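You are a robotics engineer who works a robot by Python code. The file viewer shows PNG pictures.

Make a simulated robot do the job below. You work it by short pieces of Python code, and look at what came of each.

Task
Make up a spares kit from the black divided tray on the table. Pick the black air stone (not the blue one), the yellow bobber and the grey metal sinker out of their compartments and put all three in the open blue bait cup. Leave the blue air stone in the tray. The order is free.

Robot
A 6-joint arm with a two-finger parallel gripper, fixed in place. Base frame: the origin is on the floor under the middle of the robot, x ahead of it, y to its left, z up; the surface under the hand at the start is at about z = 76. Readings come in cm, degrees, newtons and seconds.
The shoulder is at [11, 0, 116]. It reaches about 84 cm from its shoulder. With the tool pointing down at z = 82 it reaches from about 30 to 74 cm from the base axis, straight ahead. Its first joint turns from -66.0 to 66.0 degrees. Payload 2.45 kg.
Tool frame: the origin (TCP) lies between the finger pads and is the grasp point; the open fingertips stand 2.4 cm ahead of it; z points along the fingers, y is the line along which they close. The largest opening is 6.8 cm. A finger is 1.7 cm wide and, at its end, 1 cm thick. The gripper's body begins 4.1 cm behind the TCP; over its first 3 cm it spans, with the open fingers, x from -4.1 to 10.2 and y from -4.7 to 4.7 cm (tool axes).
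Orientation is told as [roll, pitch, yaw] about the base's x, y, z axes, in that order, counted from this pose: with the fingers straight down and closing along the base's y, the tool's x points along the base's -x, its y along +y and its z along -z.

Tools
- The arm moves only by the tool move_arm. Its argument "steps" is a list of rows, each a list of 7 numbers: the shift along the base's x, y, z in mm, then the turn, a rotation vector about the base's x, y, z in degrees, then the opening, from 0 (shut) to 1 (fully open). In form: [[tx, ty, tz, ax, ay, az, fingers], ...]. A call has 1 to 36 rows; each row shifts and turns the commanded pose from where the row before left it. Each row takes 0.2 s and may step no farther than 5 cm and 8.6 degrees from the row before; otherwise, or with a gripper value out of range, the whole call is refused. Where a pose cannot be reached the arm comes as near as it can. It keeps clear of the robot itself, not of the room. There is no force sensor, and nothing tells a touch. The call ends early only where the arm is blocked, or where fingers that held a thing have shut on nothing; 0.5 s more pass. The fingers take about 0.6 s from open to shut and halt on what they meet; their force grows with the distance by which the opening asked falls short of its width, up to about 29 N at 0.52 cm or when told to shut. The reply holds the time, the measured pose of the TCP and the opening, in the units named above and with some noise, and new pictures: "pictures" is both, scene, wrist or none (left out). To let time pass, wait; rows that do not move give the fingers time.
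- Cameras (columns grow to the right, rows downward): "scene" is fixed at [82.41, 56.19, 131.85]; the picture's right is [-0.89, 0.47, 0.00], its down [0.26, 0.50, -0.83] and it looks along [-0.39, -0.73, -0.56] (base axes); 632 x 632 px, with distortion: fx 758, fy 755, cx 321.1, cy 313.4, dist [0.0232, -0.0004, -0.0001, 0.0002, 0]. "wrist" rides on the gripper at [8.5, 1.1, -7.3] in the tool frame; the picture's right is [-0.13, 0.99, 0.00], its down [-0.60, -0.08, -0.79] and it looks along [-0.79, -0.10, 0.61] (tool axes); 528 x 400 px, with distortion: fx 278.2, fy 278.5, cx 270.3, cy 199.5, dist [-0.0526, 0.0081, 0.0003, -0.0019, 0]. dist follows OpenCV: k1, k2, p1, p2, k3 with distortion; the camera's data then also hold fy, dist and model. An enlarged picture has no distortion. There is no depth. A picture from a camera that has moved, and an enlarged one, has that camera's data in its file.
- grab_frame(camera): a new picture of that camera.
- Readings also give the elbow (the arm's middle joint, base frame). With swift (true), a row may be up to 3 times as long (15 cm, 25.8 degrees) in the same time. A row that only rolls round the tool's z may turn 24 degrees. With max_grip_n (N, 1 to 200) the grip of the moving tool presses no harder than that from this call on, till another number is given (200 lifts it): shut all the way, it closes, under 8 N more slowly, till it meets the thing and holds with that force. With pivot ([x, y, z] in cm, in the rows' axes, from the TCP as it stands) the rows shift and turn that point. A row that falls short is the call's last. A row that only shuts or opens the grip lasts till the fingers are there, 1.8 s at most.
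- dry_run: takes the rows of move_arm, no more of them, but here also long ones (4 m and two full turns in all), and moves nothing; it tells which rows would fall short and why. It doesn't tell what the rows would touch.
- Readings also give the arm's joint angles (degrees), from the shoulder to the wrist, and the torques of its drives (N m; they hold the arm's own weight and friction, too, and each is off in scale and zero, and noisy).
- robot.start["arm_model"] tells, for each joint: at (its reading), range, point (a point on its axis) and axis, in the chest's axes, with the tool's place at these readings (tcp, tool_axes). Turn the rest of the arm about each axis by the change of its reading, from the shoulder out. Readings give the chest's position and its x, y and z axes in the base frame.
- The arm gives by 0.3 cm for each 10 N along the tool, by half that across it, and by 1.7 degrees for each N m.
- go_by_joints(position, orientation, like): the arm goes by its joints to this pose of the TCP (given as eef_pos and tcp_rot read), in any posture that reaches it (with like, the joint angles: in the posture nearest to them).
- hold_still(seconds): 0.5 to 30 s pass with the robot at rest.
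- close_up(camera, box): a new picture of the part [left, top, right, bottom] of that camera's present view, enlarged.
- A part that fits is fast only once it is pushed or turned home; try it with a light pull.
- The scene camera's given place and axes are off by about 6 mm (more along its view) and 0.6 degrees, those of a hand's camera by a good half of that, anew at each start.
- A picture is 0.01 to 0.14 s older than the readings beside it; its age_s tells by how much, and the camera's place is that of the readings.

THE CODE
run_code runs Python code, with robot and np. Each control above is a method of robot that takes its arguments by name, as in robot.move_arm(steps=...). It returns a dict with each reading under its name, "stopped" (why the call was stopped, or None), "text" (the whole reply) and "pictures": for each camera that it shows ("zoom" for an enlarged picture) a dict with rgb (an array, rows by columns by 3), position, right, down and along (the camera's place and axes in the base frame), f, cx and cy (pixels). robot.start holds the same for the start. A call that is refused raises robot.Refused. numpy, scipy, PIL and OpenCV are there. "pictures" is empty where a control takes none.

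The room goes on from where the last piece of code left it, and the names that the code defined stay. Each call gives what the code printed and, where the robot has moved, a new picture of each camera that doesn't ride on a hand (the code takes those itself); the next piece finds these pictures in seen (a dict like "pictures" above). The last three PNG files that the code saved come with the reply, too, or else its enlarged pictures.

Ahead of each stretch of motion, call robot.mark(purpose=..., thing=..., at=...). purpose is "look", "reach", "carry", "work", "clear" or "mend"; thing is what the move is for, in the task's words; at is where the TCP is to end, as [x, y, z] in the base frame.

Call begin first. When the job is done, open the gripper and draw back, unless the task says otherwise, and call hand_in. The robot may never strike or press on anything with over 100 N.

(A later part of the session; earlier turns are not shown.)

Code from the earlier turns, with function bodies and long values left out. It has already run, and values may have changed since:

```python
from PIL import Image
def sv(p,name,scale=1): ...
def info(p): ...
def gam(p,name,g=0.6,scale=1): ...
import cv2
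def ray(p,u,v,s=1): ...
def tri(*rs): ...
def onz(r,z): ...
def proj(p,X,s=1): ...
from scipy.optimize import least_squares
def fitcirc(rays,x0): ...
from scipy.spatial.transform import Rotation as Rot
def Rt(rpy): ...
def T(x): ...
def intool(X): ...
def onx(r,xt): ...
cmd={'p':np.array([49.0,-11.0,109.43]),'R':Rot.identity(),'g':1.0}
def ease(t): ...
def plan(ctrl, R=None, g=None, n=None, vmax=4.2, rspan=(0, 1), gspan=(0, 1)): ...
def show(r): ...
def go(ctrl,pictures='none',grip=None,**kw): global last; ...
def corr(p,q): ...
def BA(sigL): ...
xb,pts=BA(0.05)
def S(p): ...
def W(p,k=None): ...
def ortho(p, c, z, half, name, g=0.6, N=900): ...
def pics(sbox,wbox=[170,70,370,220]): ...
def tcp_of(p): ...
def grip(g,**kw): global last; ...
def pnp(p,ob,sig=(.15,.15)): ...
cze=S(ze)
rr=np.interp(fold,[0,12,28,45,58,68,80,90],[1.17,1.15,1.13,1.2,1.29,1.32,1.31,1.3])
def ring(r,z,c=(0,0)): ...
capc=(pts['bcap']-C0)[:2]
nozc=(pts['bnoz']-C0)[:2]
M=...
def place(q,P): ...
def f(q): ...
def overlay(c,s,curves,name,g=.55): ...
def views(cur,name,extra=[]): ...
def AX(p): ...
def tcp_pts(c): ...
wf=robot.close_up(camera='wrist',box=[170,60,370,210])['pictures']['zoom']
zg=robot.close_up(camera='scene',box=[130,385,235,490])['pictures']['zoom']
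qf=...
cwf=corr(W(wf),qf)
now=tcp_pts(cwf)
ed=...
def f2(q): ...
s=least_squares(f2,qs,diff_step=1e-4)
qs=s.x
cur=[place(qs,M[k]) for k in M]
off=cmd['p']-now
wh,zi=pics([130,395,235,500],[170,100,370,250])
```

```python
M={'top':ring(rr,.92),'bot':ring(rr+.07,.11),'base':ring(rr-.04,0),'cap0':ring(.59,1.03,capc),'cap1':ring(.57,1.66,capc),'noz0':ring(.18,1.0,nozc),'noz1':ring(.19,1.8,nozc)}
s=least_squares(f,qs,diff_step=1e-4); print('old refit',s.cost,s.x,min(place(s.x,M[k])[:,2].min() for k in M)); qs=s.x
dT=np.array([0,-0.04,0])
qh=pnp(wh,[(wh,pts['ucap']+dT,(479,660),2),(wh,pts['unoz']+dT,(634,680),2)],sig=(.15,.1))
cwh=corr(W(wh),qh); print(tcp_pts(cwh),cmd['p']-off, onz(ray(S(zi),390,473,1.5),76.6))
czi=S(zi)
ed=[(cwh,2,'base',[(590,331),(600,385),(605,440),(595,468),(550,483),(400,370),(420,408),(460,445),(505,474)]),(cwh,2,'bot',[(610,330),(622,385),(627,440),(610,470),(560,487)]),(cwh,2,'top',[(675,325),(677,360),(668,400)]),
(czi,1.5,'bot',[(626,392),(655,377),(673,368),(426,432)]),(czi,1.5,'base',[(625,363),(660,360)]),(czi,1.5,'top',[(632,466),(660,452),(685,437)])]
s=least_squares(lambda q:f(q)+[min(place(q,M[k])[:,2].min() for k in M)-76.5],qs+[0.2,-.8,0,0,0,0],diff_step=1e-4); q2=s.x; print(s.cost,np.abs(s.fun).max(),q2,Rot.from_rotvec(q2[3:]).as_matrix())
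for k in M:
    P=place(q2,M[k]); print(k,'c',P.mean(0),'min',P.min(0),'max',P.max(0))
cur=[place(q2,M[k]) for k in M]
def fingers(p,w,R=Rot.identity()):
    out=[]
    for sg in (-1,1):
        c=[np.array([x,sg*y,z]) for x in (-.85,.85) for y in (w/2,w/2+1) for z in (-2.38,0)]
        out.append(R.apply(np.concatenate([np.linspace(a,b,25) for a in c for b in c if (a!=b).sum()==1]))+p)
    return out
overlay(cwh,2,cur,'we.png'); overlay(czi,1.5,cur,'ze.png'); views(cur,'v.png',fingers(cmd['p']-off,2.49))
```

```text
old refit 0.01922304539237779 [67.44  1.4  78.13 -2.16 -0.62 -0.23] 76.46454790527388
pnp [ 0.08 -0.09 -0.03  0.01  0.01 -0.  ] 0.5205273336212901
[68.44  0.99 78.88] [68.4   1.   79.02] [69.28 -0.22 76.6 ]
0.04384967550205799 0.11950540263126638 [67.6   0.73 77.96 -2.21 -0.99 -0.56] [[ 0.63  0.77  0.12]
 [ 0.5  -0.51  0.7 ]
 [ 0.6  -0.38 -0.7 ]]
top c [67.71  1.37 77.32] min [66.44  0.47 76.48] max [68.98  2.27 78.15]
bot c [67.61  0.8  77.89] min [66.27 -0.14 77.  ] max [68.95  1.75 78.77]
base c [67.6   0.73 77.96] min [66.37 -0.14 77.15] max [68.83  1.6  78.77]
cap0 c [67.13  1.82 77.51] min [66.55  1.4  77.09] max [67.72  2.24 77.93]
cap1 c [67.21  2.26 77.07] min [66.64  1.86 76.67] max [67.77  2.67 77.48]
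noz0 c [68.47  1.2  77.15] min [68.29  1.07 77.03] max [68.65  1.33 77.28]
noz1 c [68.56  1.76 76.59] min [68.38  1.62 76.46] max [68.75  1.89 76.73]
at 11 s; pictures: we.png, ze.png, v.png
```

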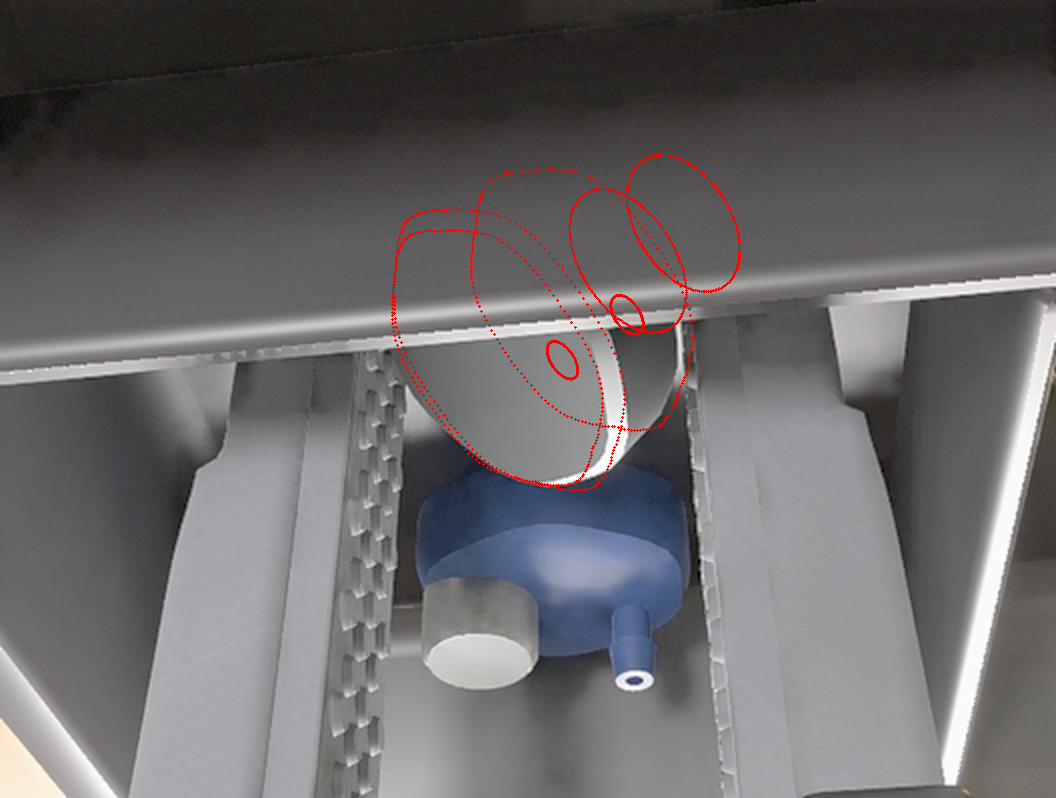

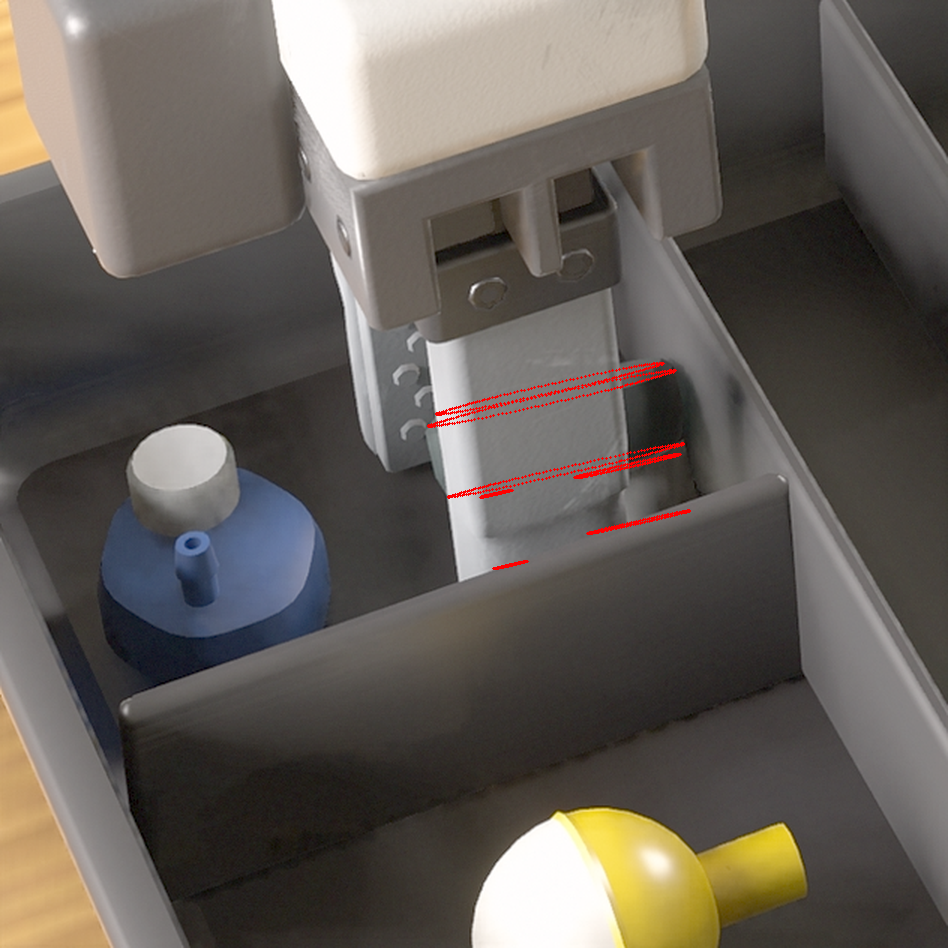

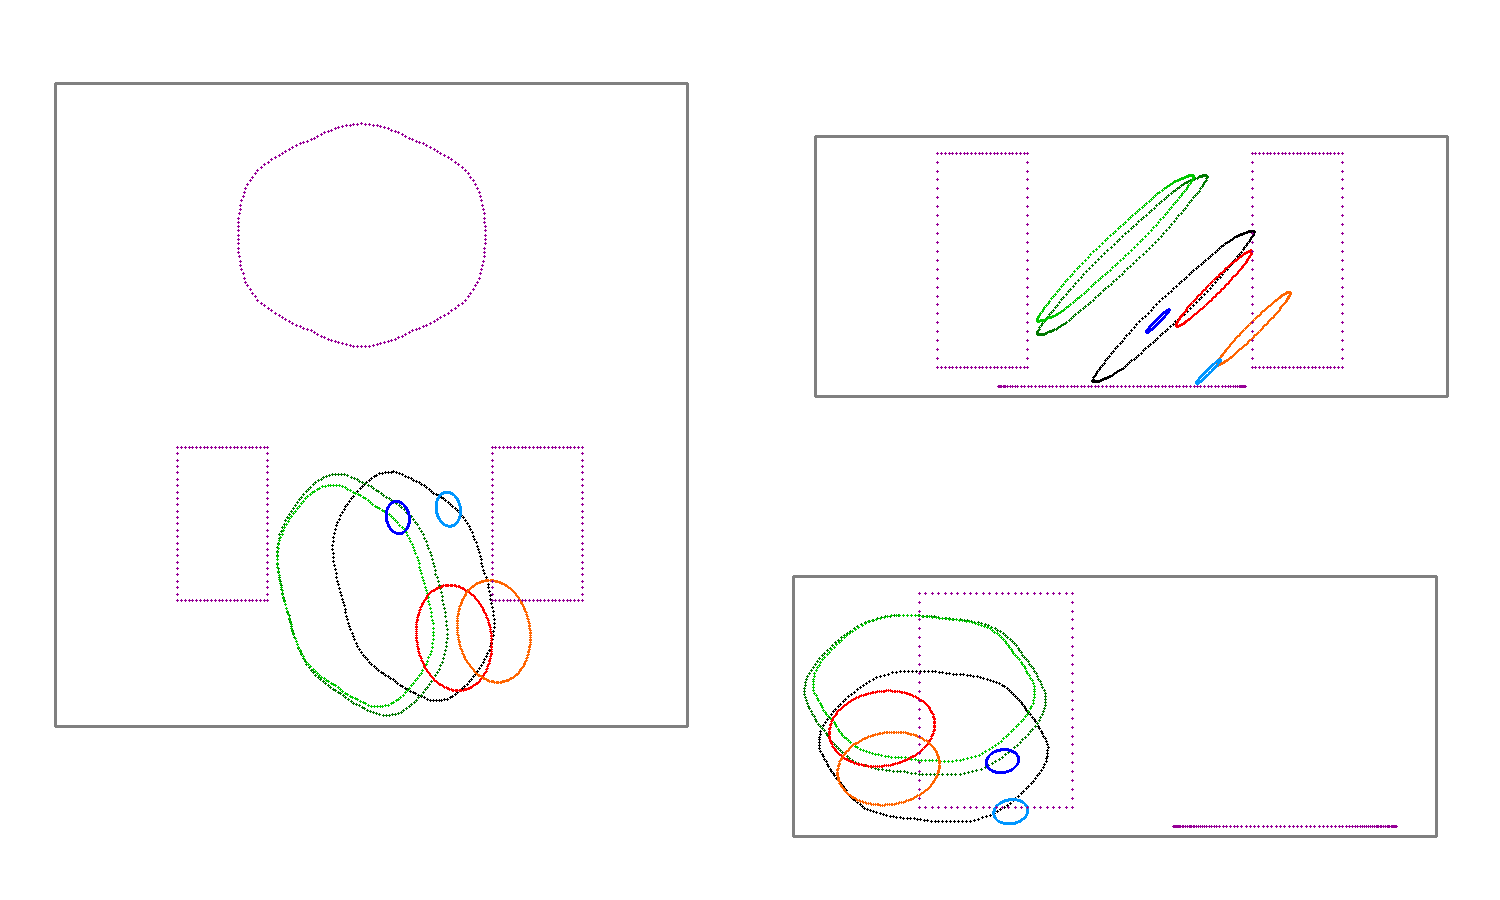

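```python
H=np.concatenate([M[k][::3] for k in M]); com=np.array([0,-.05,.55])
for psi in (-10,0,10):
    n=np.array([-np.sin(np.radians(psi)),np.cos(np.radians(psi)),0]); R=Rot.from_rotvec(q2[3:]); print('psi',psi,'com',place(q2,com))
    for it in range(1201):
        P=R.apply(H-com); h=P@n
        a=np.exp((h-h.max())/.01); b=np.exp((h.min()-h)/.01); pa=a@P/a.sum(); pb=b@P/b.sum()
        if it%150==0 and it<900: print(it,round(h.max()-h.min(),2),pa,pb,'low',round(P[:,2].min(),2),'xmin',round(P[:,0].min(),2))
        R=Rot.from_rotvec(-0.002*np.cross(pa-pb,n))*R
```

```text
psi -10 com [67.63  1.14 77.6 ]
0 2.64 [-0.35  1.51 -0.12] [ 0.12 -1.24 -0.5 ] low -1.14 xmin -1.35
150 2.43 [-0.46  1.4   0.04] [-0.36 -1.07 -0.53] low -1.18 xmin -1.32
300 2.33 [ 0.24  1.25 -0.2 ] [-0.4  -0.99 -0.64] low -1.21 xmin -1.33
450 2.18 [ 0.45  1.22 -0.03] [-0.36 -0.84 -0.83] low -1.23 xmin -1.37
600 1.86 [ 1.02  1.06 -0.08] [ 0.62 -0.75 -0.92] low -1.22 xmin -1.4
750 1.81 [ 1.03  1.08 -0.1 ] [ 0.72 -0.7  -0.1 ] low -1.24 xmin -1.4
psi 0 com [67.63  1.14 77.6 ]
0 2.81 [-0.48  1.53 -0.13] [ 0.4  -1.27 -0.5 ] low -1.14 xmin -1.35
150 2.48 [-0.64  1.38  0.09] [ 0.01 -1.1  -0.59] low -1.19 xmin -1.29
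300 2.26 [ 0.12  1.28 -0.11] [-0.26 -0.97 -0.74] low -1.24 xmin -1.34
450 1.97 [ 0.62  1.24 -0.05] [ 0.16 -0.72 -1.01] low -1.23 xmin -1.33
600 1.81 [ 0.83  1.24 -0.13] [ 0.85 -0.56 -0.13] low -1.25 xmin -1.34
750 1.81 [ 0.83  1.24 -0.13] [ 0.83 -0.56 -0.13] low -1.25 xmin -1.34
psi 10 com [67.63  1.14 77.6 ]
0 2.95 [-0.61  1.52 -0.17] [ 0.56 -1.26 -0.49] low -1.14 xmin -1.35
150 2.67 [-0.8   1.37  0.1 ] [ 0.6  -1.08 -0.63] low -1.2 xmin -1.29
300 2.19 [-0.28  1.25  0.12] [-0.12 -0.94 -0.8 ] low -1.26 xmin -1.45
450 1.87 [ 0.58  1.34 -0.15] [ 0.67 -0.53 -1.02] low -1.24 xmin -1.32
600 1.81 [ 0.59  1.36 -0.18] [ 0.9  -0.41 -0.18] low -1.27 xmin -1.32
750 1.81 [ 0.59  1.36 -0.18] [ 0.9  -0.41 -0.18] low -1.27 xmin -1.32
at 11 s; pictures: none, as the robot has not moved
```

```python
def rows(L,**kw):
    global last
    last=robot.move_arm(steps=[[float(x) for x in r] for r in L],**kw)
    for r in L:
        cmd['p']=cmd['p']+np.array(r[:3])/10; cmd['R']=Rot.from_rotvec(r[3:6],degrees=True)*cmd['R']; cmd['g']=r[6]
    show(last); return last
r8=rows([[0,1.3,0.3,0,0,0,.5],[0,1.3,0,0,0,0,.5],[-2.5,0,0,0,0,0,.5],[-3.2,0,0,0,0,0,.5],[0,0,0,0,0,0,.5],[0,0,0,0,0,0,.43],[0,0,0,0,0,0,.36],[0,0,0,0,0,0,0]],max_grip_n=15)
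wi,zj=pics([130,395,235,500],[170,100,370,250])
```

```text
{'stopped': None, 'time': 13.6, 'eef_pos': [67.79, 1.32, 78.79], 'tcp_rot': [-0.1, -0.2, 0.1], 'width': 2.38, 'joint torques': [0.1, -12.86, 0.08, -3.61, 0.03, 0.05, 0.02]}
at 14 s; pictures: scene, w.png, s.png
```

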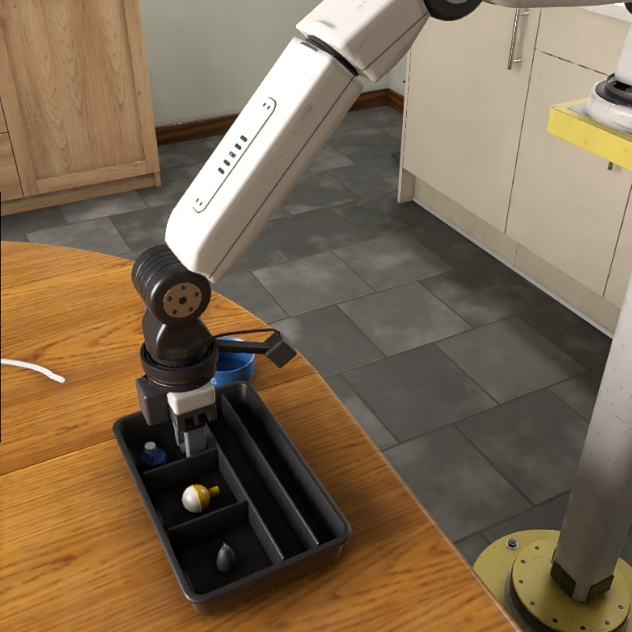

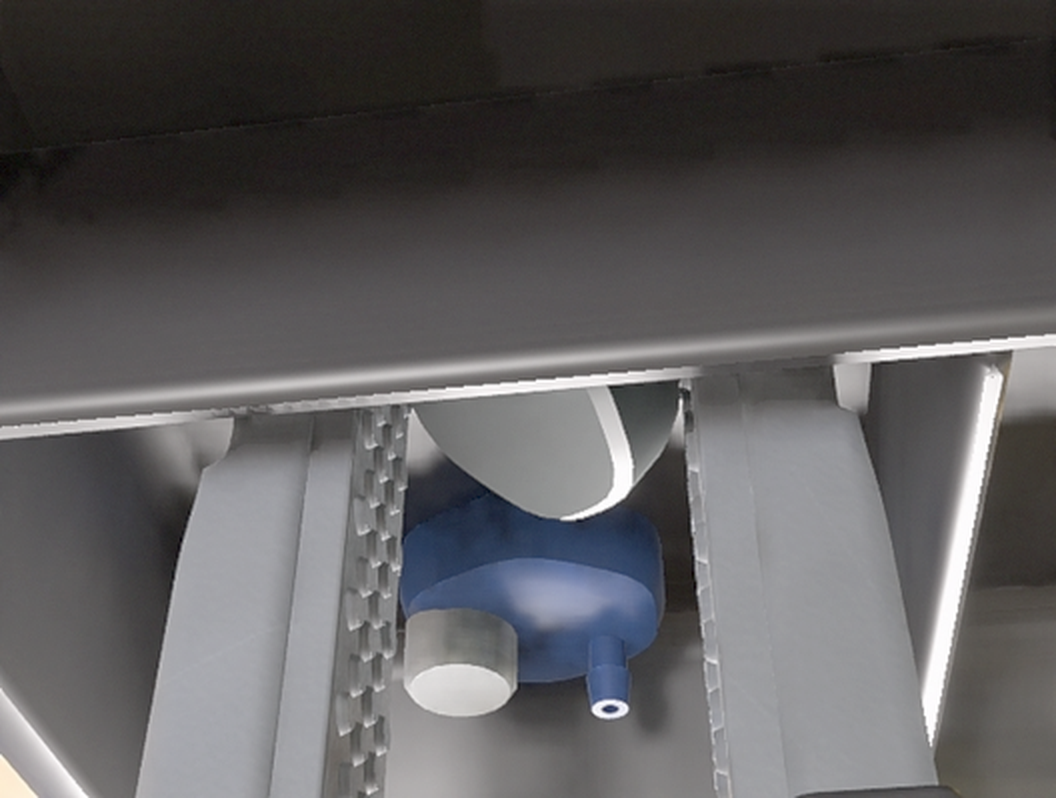

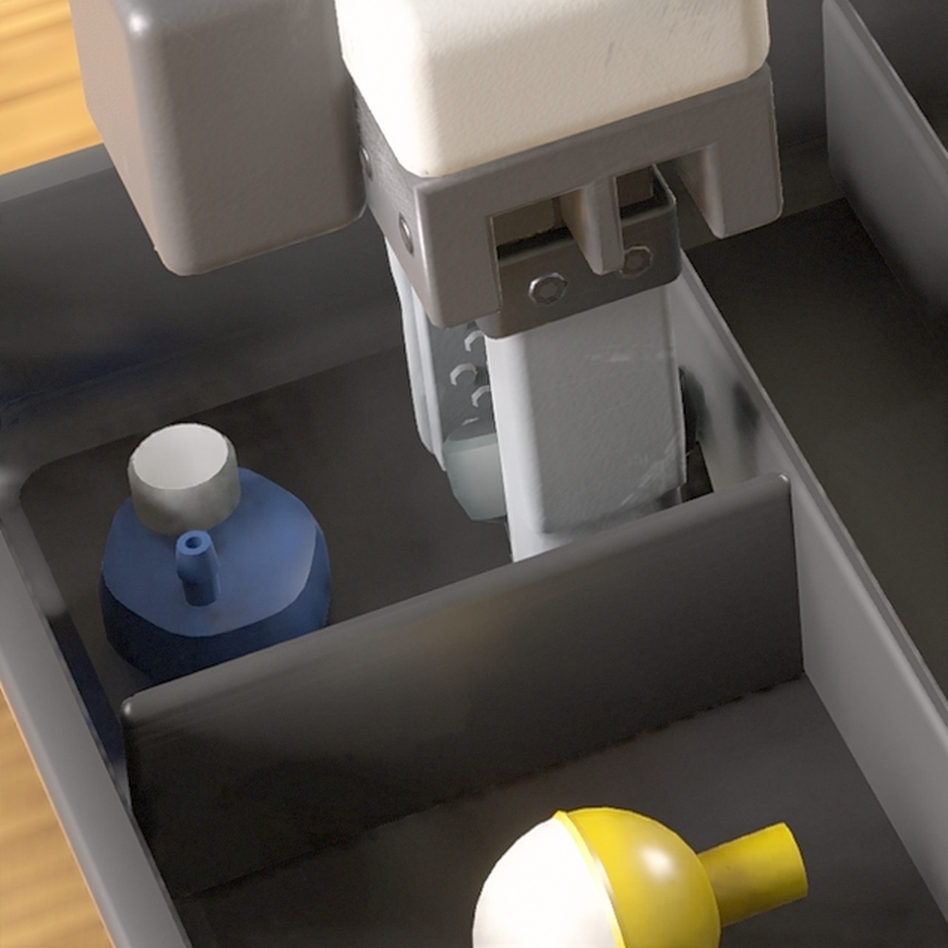

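```python
wj,zk=pics([130,395,235,500],[170,100,370,250])
qi=pnp(wi,[(wi,pts['ucap']+dT,(459,689),2),(wi,pts['unoz']+dT,(609,708),2),(wi,pts['d1i']+dT,(993,366),2)],sig=(.15,.1))
cwi=corr(W(wi),qi); print(tcp_pts(cwi),cmd['p']-off)
czj=S(zj)
ed=[(cwi,2,'base',[(588,387),(606,430),(615,470),(605,500),(570,517),(415,408),(440,450),(480,485),(525,512)]),(cwi,2,'bot',[(608,386),(626,430),(634,470),(625,498),(580,520)]),(cwi,2,'top',[(680,382),(678,410),(668,435)]),
(czj,1.5,'bot',[(446,460),(470,442),(495,433)]),(czj,1.5,'top',[(470,519),(500,517)])]
s=least_squares(lambda q:f(q)+[min(place(q,M[k])[:,2].min() for k in M)-76.5],q2,diff_step=1e-4); q3=s.x; print(s.cost,np.abs(s.fun).max(),q3,Rot.from_rotvec(q3[3:]).as_matrix())
cur=[place(q3,M[k]) for k in M]
views(cur,'v.png',fingers(tcp_pts(cwi),2.38))
print(np.abs(wj['rgb'].astype(float)-wi['rgb']).mean())
```

```text
pnp [-0.04  0.08 -0.22 -0.02 -0.02  0.  ] 1.671284211817565
[67.77  1.31 78.96] [67.83  1.26 79.05]
0.021753073079828402 0.11453209378494685 [67.56  1.03 78.   -2.19 -1.2  -0.44] [[ 0.54  0.84  0.01]
 [ 0.65 -0.42  0.64]
 [ 0.54 -0.34 -0.77]]
4.492163173084226
at 14 s; pictures: w.png, s.png, v.png
```

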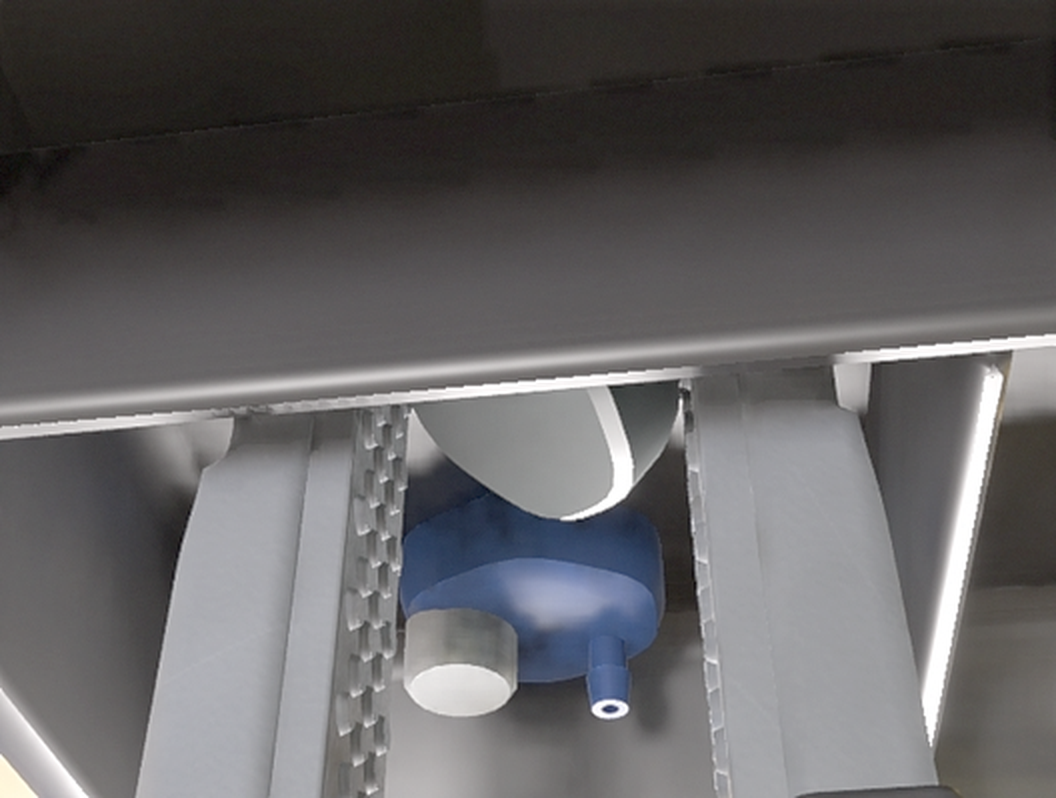

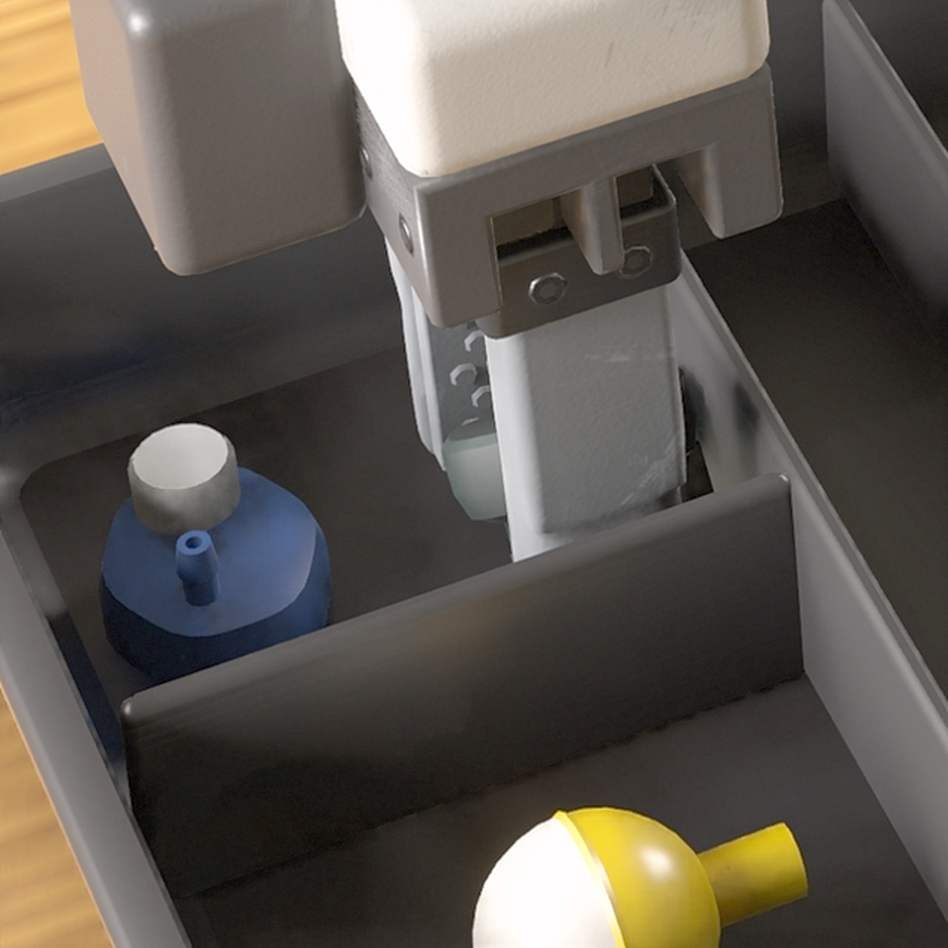

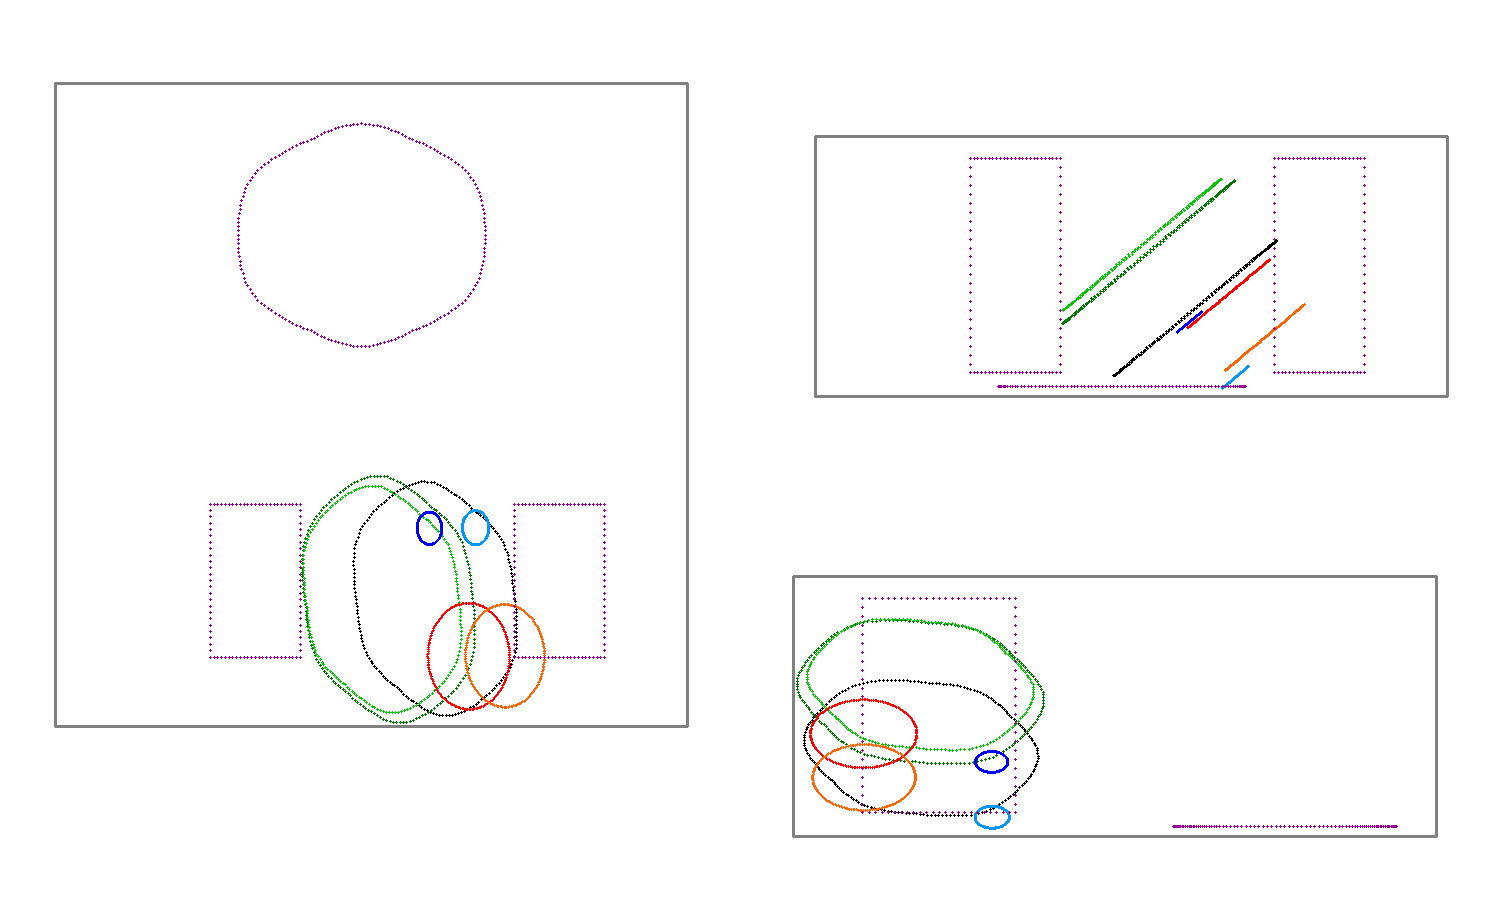

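```python
robot.mark(purpose='carry',thing='black air stone',at=[59.3,-9.25,79.1])
r9=go([cmd['p']+[0.25,0,1.8]],n=4)
wk,zl=pics([130,395,235,500],[170,100,370,250])
```

```text
{'stopped': None, 'time': 14.8, 'eef_pos': [68.09, 1.24, 80.73], 'tcp_rot': [0.0, -0.2, 0.1], 'width': 2.38, 'joint torques': [0.21, -12.61, 0.11, -3.75, 0.06, 0.11, 0.05]}
at 15 s; pictures: scene, w.png, s.png
```

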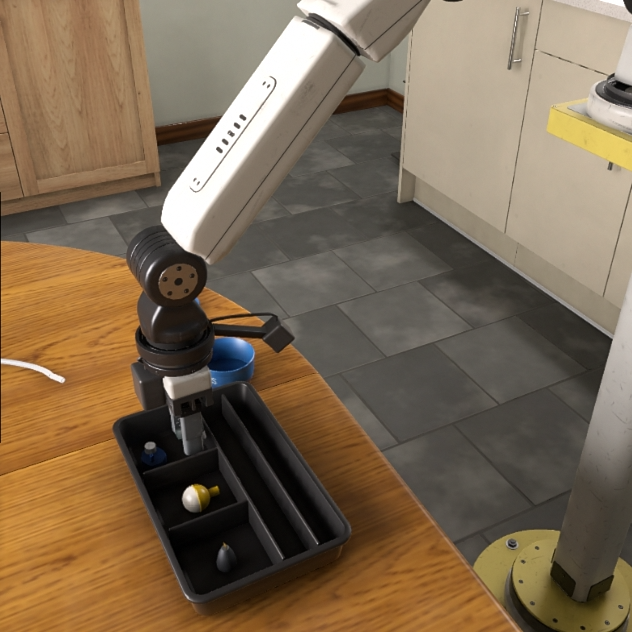

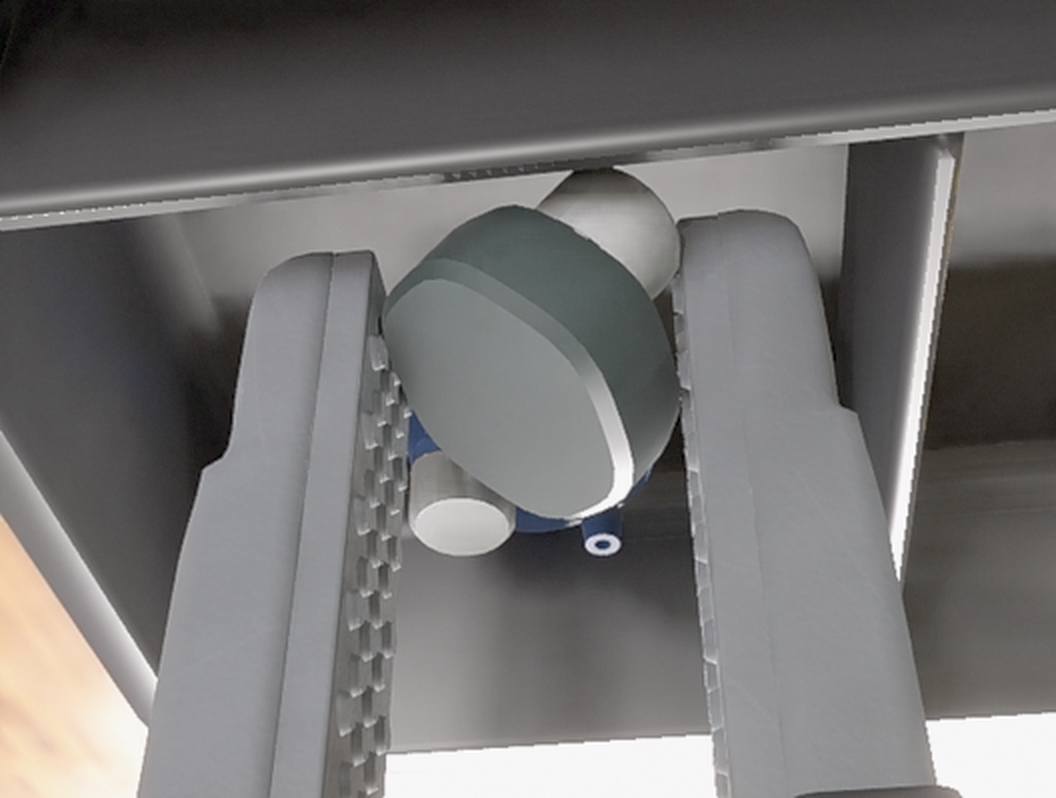

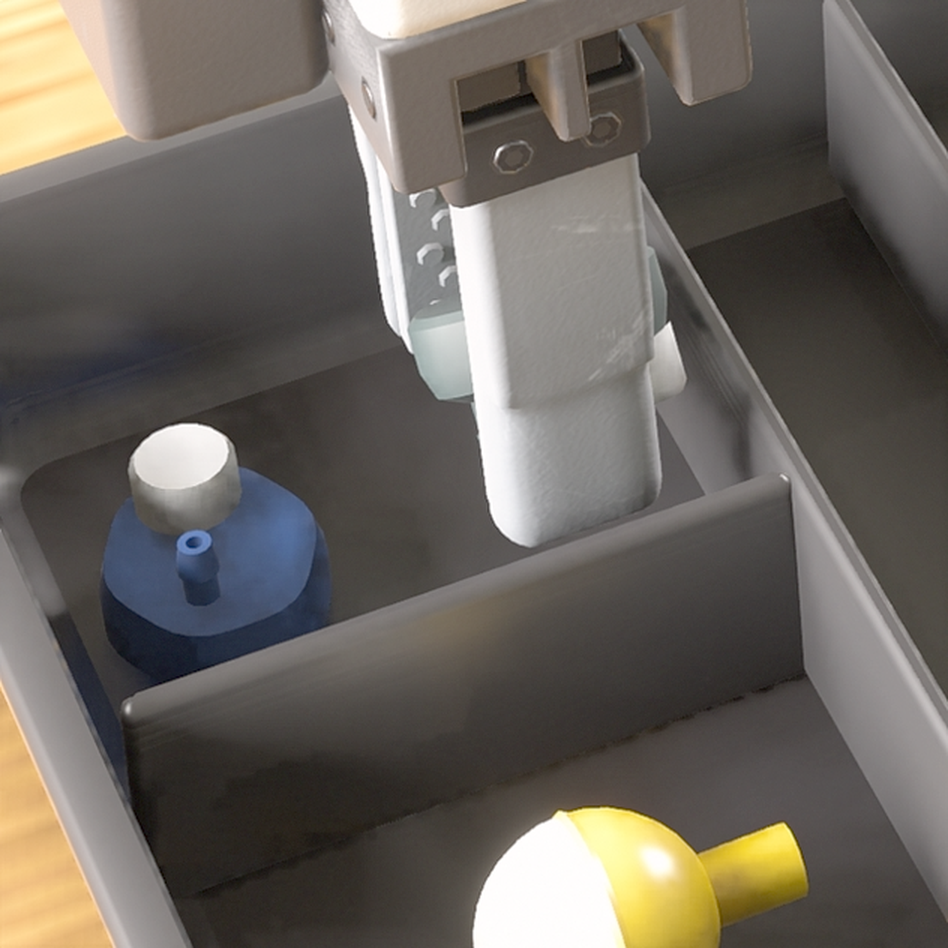

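```python
CUP=np.array([59.83,-9.26,76.36])
p=cmd['p'].copy()
r10=go([[p[0],p[1],82.4],[p[0],p[1],84.6],np.array([59.23,-9.26,84.8])+off,np.array([59.23,-9.26,82.3])+off],n=12)
wl,zm=pics([172,305,277,410],[150,50,410,245])
```

```text
{'stopped': None, 'time': 17.6, 'eef_pos': [59.21, -9.43, 81.99], 'tcp_rot': [-0.1, -0.1, 0.1], 'width': 2.38, 'joint torques': [-0.03, -11.62, 0.19, -2.92, 0.06, -0.05, 0.09]}
at 18 s; pictures: scene, w.png, s.png
```

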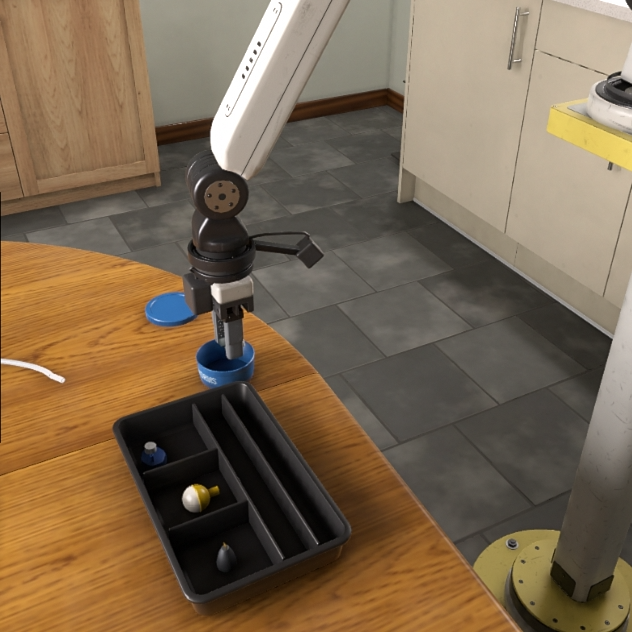

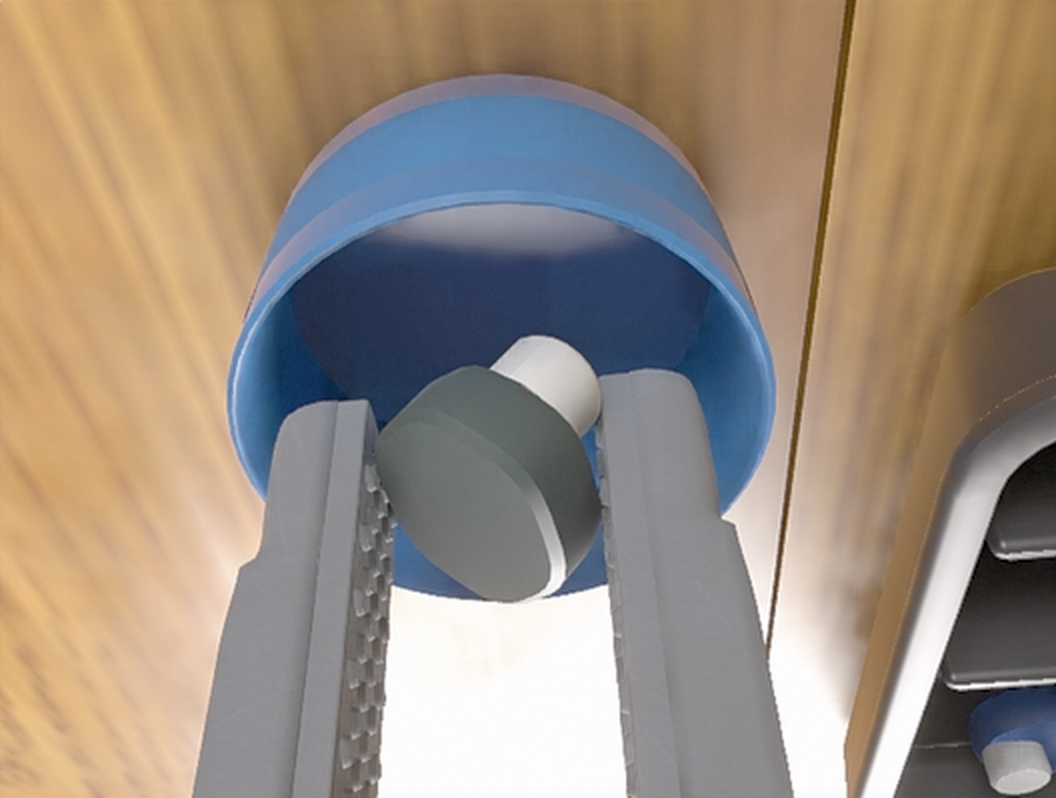

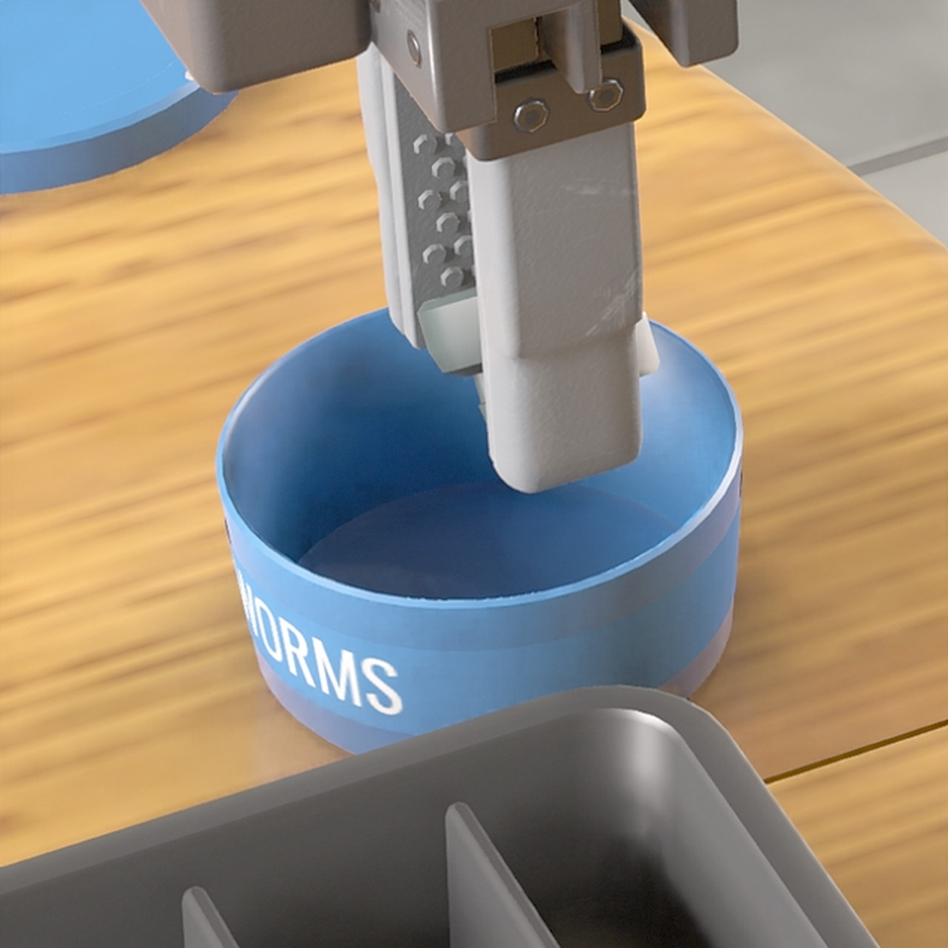

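```python
def cup_rel(w,uvs,Rr=3.28):
    c=W(w); rs=[ray(c,u,v,2) for u,v in uvs]
    s=least_squares(lambda q:[np.hypot(*(onz(r,q[2])[:2]-q[:2]))-Rr for r in rs],[59.8,-9.3,79.1])
    sh=np.array([CUP[0],CUP[1],79.08])-s.x; c['position']=c['position']+sh
    print('rim fit',s.x,np.abs(s.fun).max(),'tcp',tcp_pts(c),'expected',cmd['p']-off); return c
cwl=cup_rel(wl,[(227,405),(240,462),(776,395),(755,470),(725,507),(430,595),(580,591),(510,191),(400,208),(620,208)])
print(onz(ray(S(zm),416,350,1.5),tcp_pts(cwl)[2]-2.38)-[.83,-1.19,0])
```

```text
rim fit [59.84 -9.27 78.93] 0.03433468507042381 tcp [59.26 -9.3  82.18] expected [59.23 -9.26 82.3 ]
[59.32 -9.39 79.8 ]
at 18 s; pictures: none, as the robot has not moved
```

```python
r11=go([cmd['p']+[-0.03,0.06,-3.12]],n=4)
robot.mark(purpose='clear',thing='black air stone',at=[59.2,-9.2,85])
r12=grip(0.425)
wm,zn=pics([172,305,277,410],[150,80,410,275])
```

```text
{'stopped': None, 'time': 18.7, 'eef_pos': [59.17, -9.13, 78.94], 'tcp_rot': [0.0, -0.1, 0.1], 'width': 2.38, 'joint torques': [0.02, -11.73, 0.07, -2.78, -0.05, -0.08, 0.07]}
{'stopped': None, 'time': 19.5, 'eef_pos': [59.19, -9.12, 78.94], 'tcp_rot': [0.0, -0.2, 0.1], 'width': 2.86, 'joint torques': [0.12, -11.66, 0.09, -2.36, 0.04, 0.04, 0.02]}
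at 20 s; pictures: scene, w.png, s.png
```

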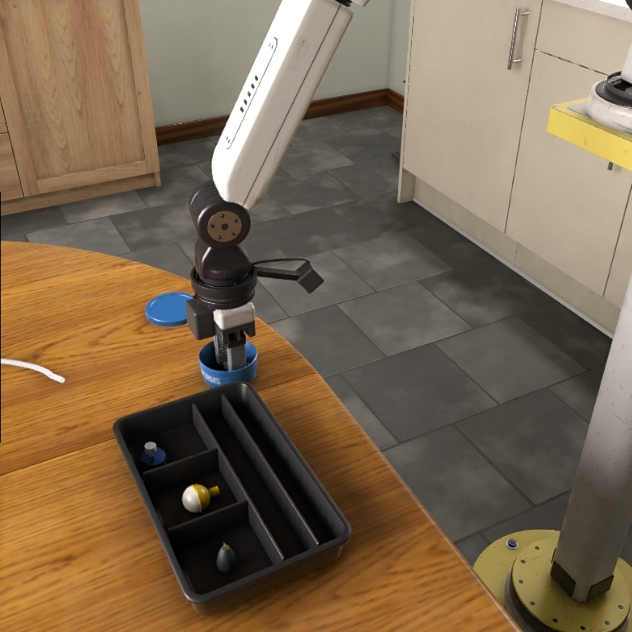

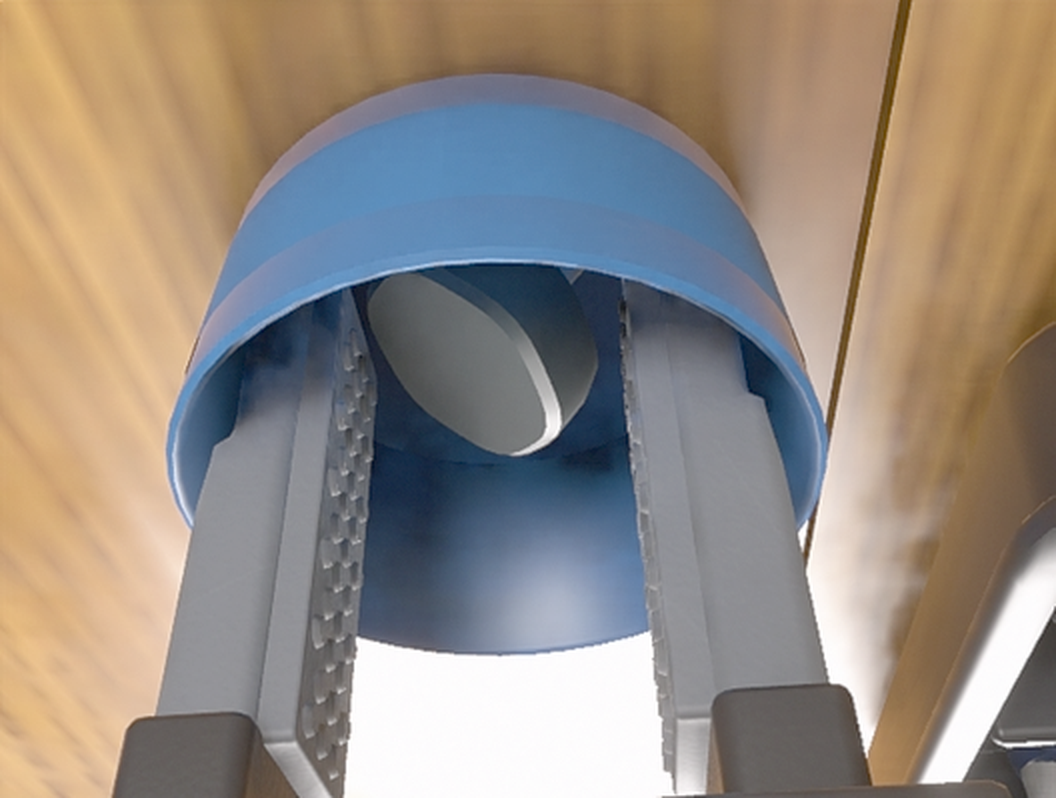

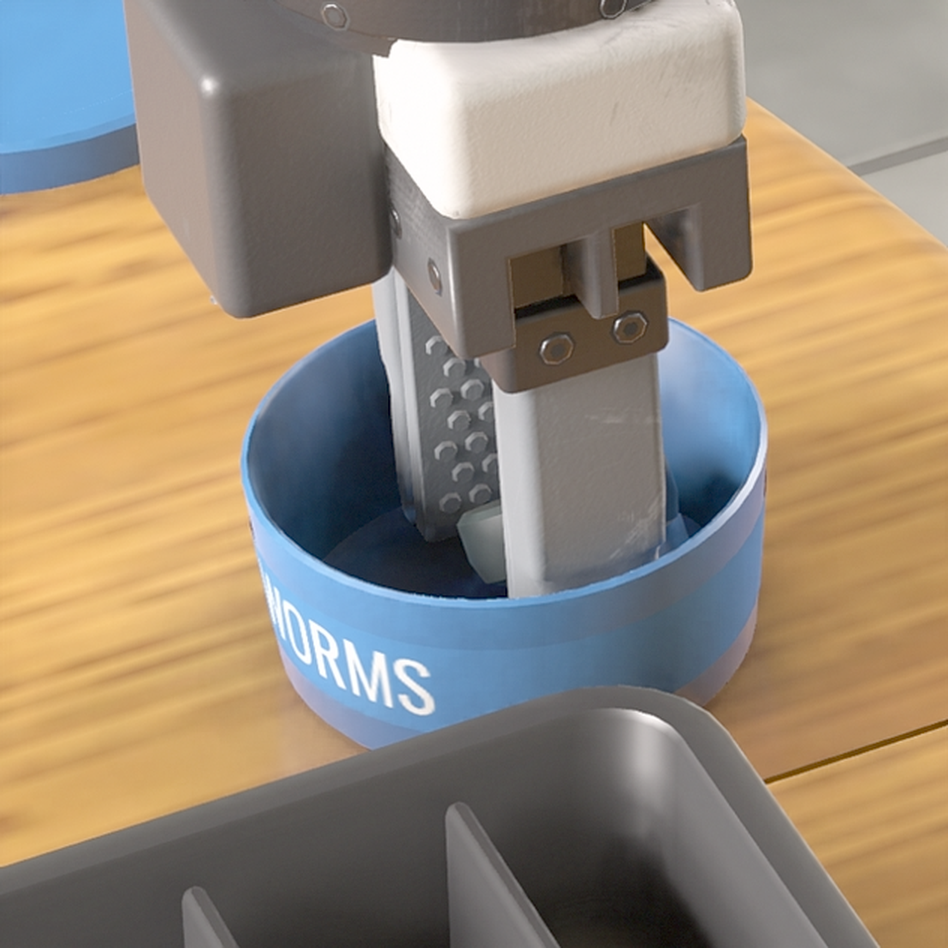

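```python
czn=S(zn)
rs=[ray(czn,u,v,1.5) for u,v in [(241,467),(768,430),(480,600+9),(340,335),(720,347)]]
s=least_squares(lambda q:[np.hypot(*(onz(r,79.08)[:2]-q))-3.28 for r in rs],[59.8,-9.3]); print('cup',s.x,s.fun); CUP[:2]=s.x
cwm=cup_rel(wm,[(166,458),(180,510),(829,448),(812,510),(500,655),(380,642),(630,638),(510,246),(380,262),(640,262)])
print(onz(ray(czn,430,543,1.5),tcp_pts(cwm)[2]-2.38)-[.83,-1.43,0])
ed=[(cwm,2,'base',[(368,310),(385,278),(420,274),(470,303),(515,345),(543,405),(543,435),(515,454),(470,440),(420,402),(385,360)]),(cwm,2,'bot',[(450,272),(500,305),(535,345),(560,405),(556,438)]),(cwm,2,'top',[(565,275),(588,315),(598,355),(592,388)]),
(czn,1.5,'bot',[(457,528),(478,518),(502,512)]),(czn,1.5,'top',[(488,584),(505,579)])]
s=least_squares(lambda q:f(q)+[min(place(q,M[k])[:,2].min() for k in M)-76.42],np.r_[q3[:3]+[-8.5,-10.55,0],q3[3:]],diff_step=1e-4); q4=s.x; print(s.cost,np.abs(s.fun).max(),q4,Rot.from_rotvec(q4[3:]).as_matrix())
def cupview(cur,name='v.png'):
    im=np.full((800,1500,3),255,np.uint8); cols=[(0,0,0),(0,120,0),(0,200,0),(255,0,0),(255,100,0),(0,0,255),(0,150,255)]+[(150,0,150)]*90
    A=lambda P:(int(P[1]*110)+380,int(P[0]*110)+400); B=lambda P:(int(P[1]*90)+1130,int(-P[2]*90)+380); Cc=lambda P:(int(P[0]*90)+1130,int(-P[2]*90)+780)
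    for r in (2.85,3.15): cv2.circle(im,A([0,0]),int(r*110),(128,128,128),1)
    cv2.polylines(im,[np.array([B([0,a,b]) for a,b in [(-3.15,2.72),(-2.85,0),(2.85,0),(3.15,2.72)]]),np.array([Cc([a,0,b]) for a,b in [(-3.15,2.72),(-2.85,0),(2.85,0),(3.15,2.72)]])],False,(128,128,128),1)
    for P,c in zip(cur,cols):
        for p in P-CUP:
            for F in (A,B,Cc): cv2.circle(im,F(p),1,c,-1)
    Image.fromarray(im).save(name)
cur=[place(q4,M[k]) for k in M]; overlay(cwm,2,cur,'we.png'); cupview(cur)
def stone_pts(q):
    L=[M['base']*[a,a,1] for a in np.linspace(0,1,8)]+[M[a]*t+M[b]*(1-t) for a,b in [('bot','top'),('cap0','cap1'),('noz0','noz1')] for t in np.linspace(0,1,6)]
    return place(q,np.concatenate([l[::3] for l in L]))-CUP
SP=stone_pts(q4)
def bob_h(x,y,P):
    d2=1.27**2-(P[:,0]-x)**2-(P[:,1]-y)**2; m=d2>0
    return max(1.27,(P[m,2]+np.sqrt(d2[m])).max()) if m.any() else 1.27
print([(a,round(bob_h(1.72*np.cos(np.radians(a)),1.72*np.sin(np.radians(a)),SP),2)) for a in range(-120,91,15)])
zs=robot.close_up(camera='scene',box=[195,527,257,589])['pictures']['zoom']; gam(zs,'zs.png',0.5,1.5)
```

```text
cup [59.58 -9.12] [0.01 0.02 0.03 0.03 0.01]
rim fit [59.52 -9.15 79.01] 0.024140677770629893 tcp [59.36 -9.14 79.06] expected [59.2  -9.2  79.18]
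[59.34 -9.21 76.68]
0.016777634632841886 0.07354104712384502 [58.76 -9.45 78.   -2.19 -1.15 -0.38] [[ 0.58  0.82 -0.04]
 [ 0.64 -0.42  0.65]
 [ 0.51 -0.4  -0.76]]
[(-120, np.float64(2.32)), (-105, np.float64(2.16)), (-90, np.float64(2.09)), (-75, np.float64(2.11)), (-60, np.float64(2.13)), (-45, np.float64(2.13)), (-30, np.float64(2.09)), (-15, np.float64(2.02)), (0, np.float64(1.86)), (15, np.float64(1.34)), (30, np.float64(1.41)), (45, np.float64(1.77)), (60, np.float64(2.23)), (75, np.float64(2.56)), (90, np.float64(2.81))]
at 20 s; pictures: we.png, v.png, zs.png
```

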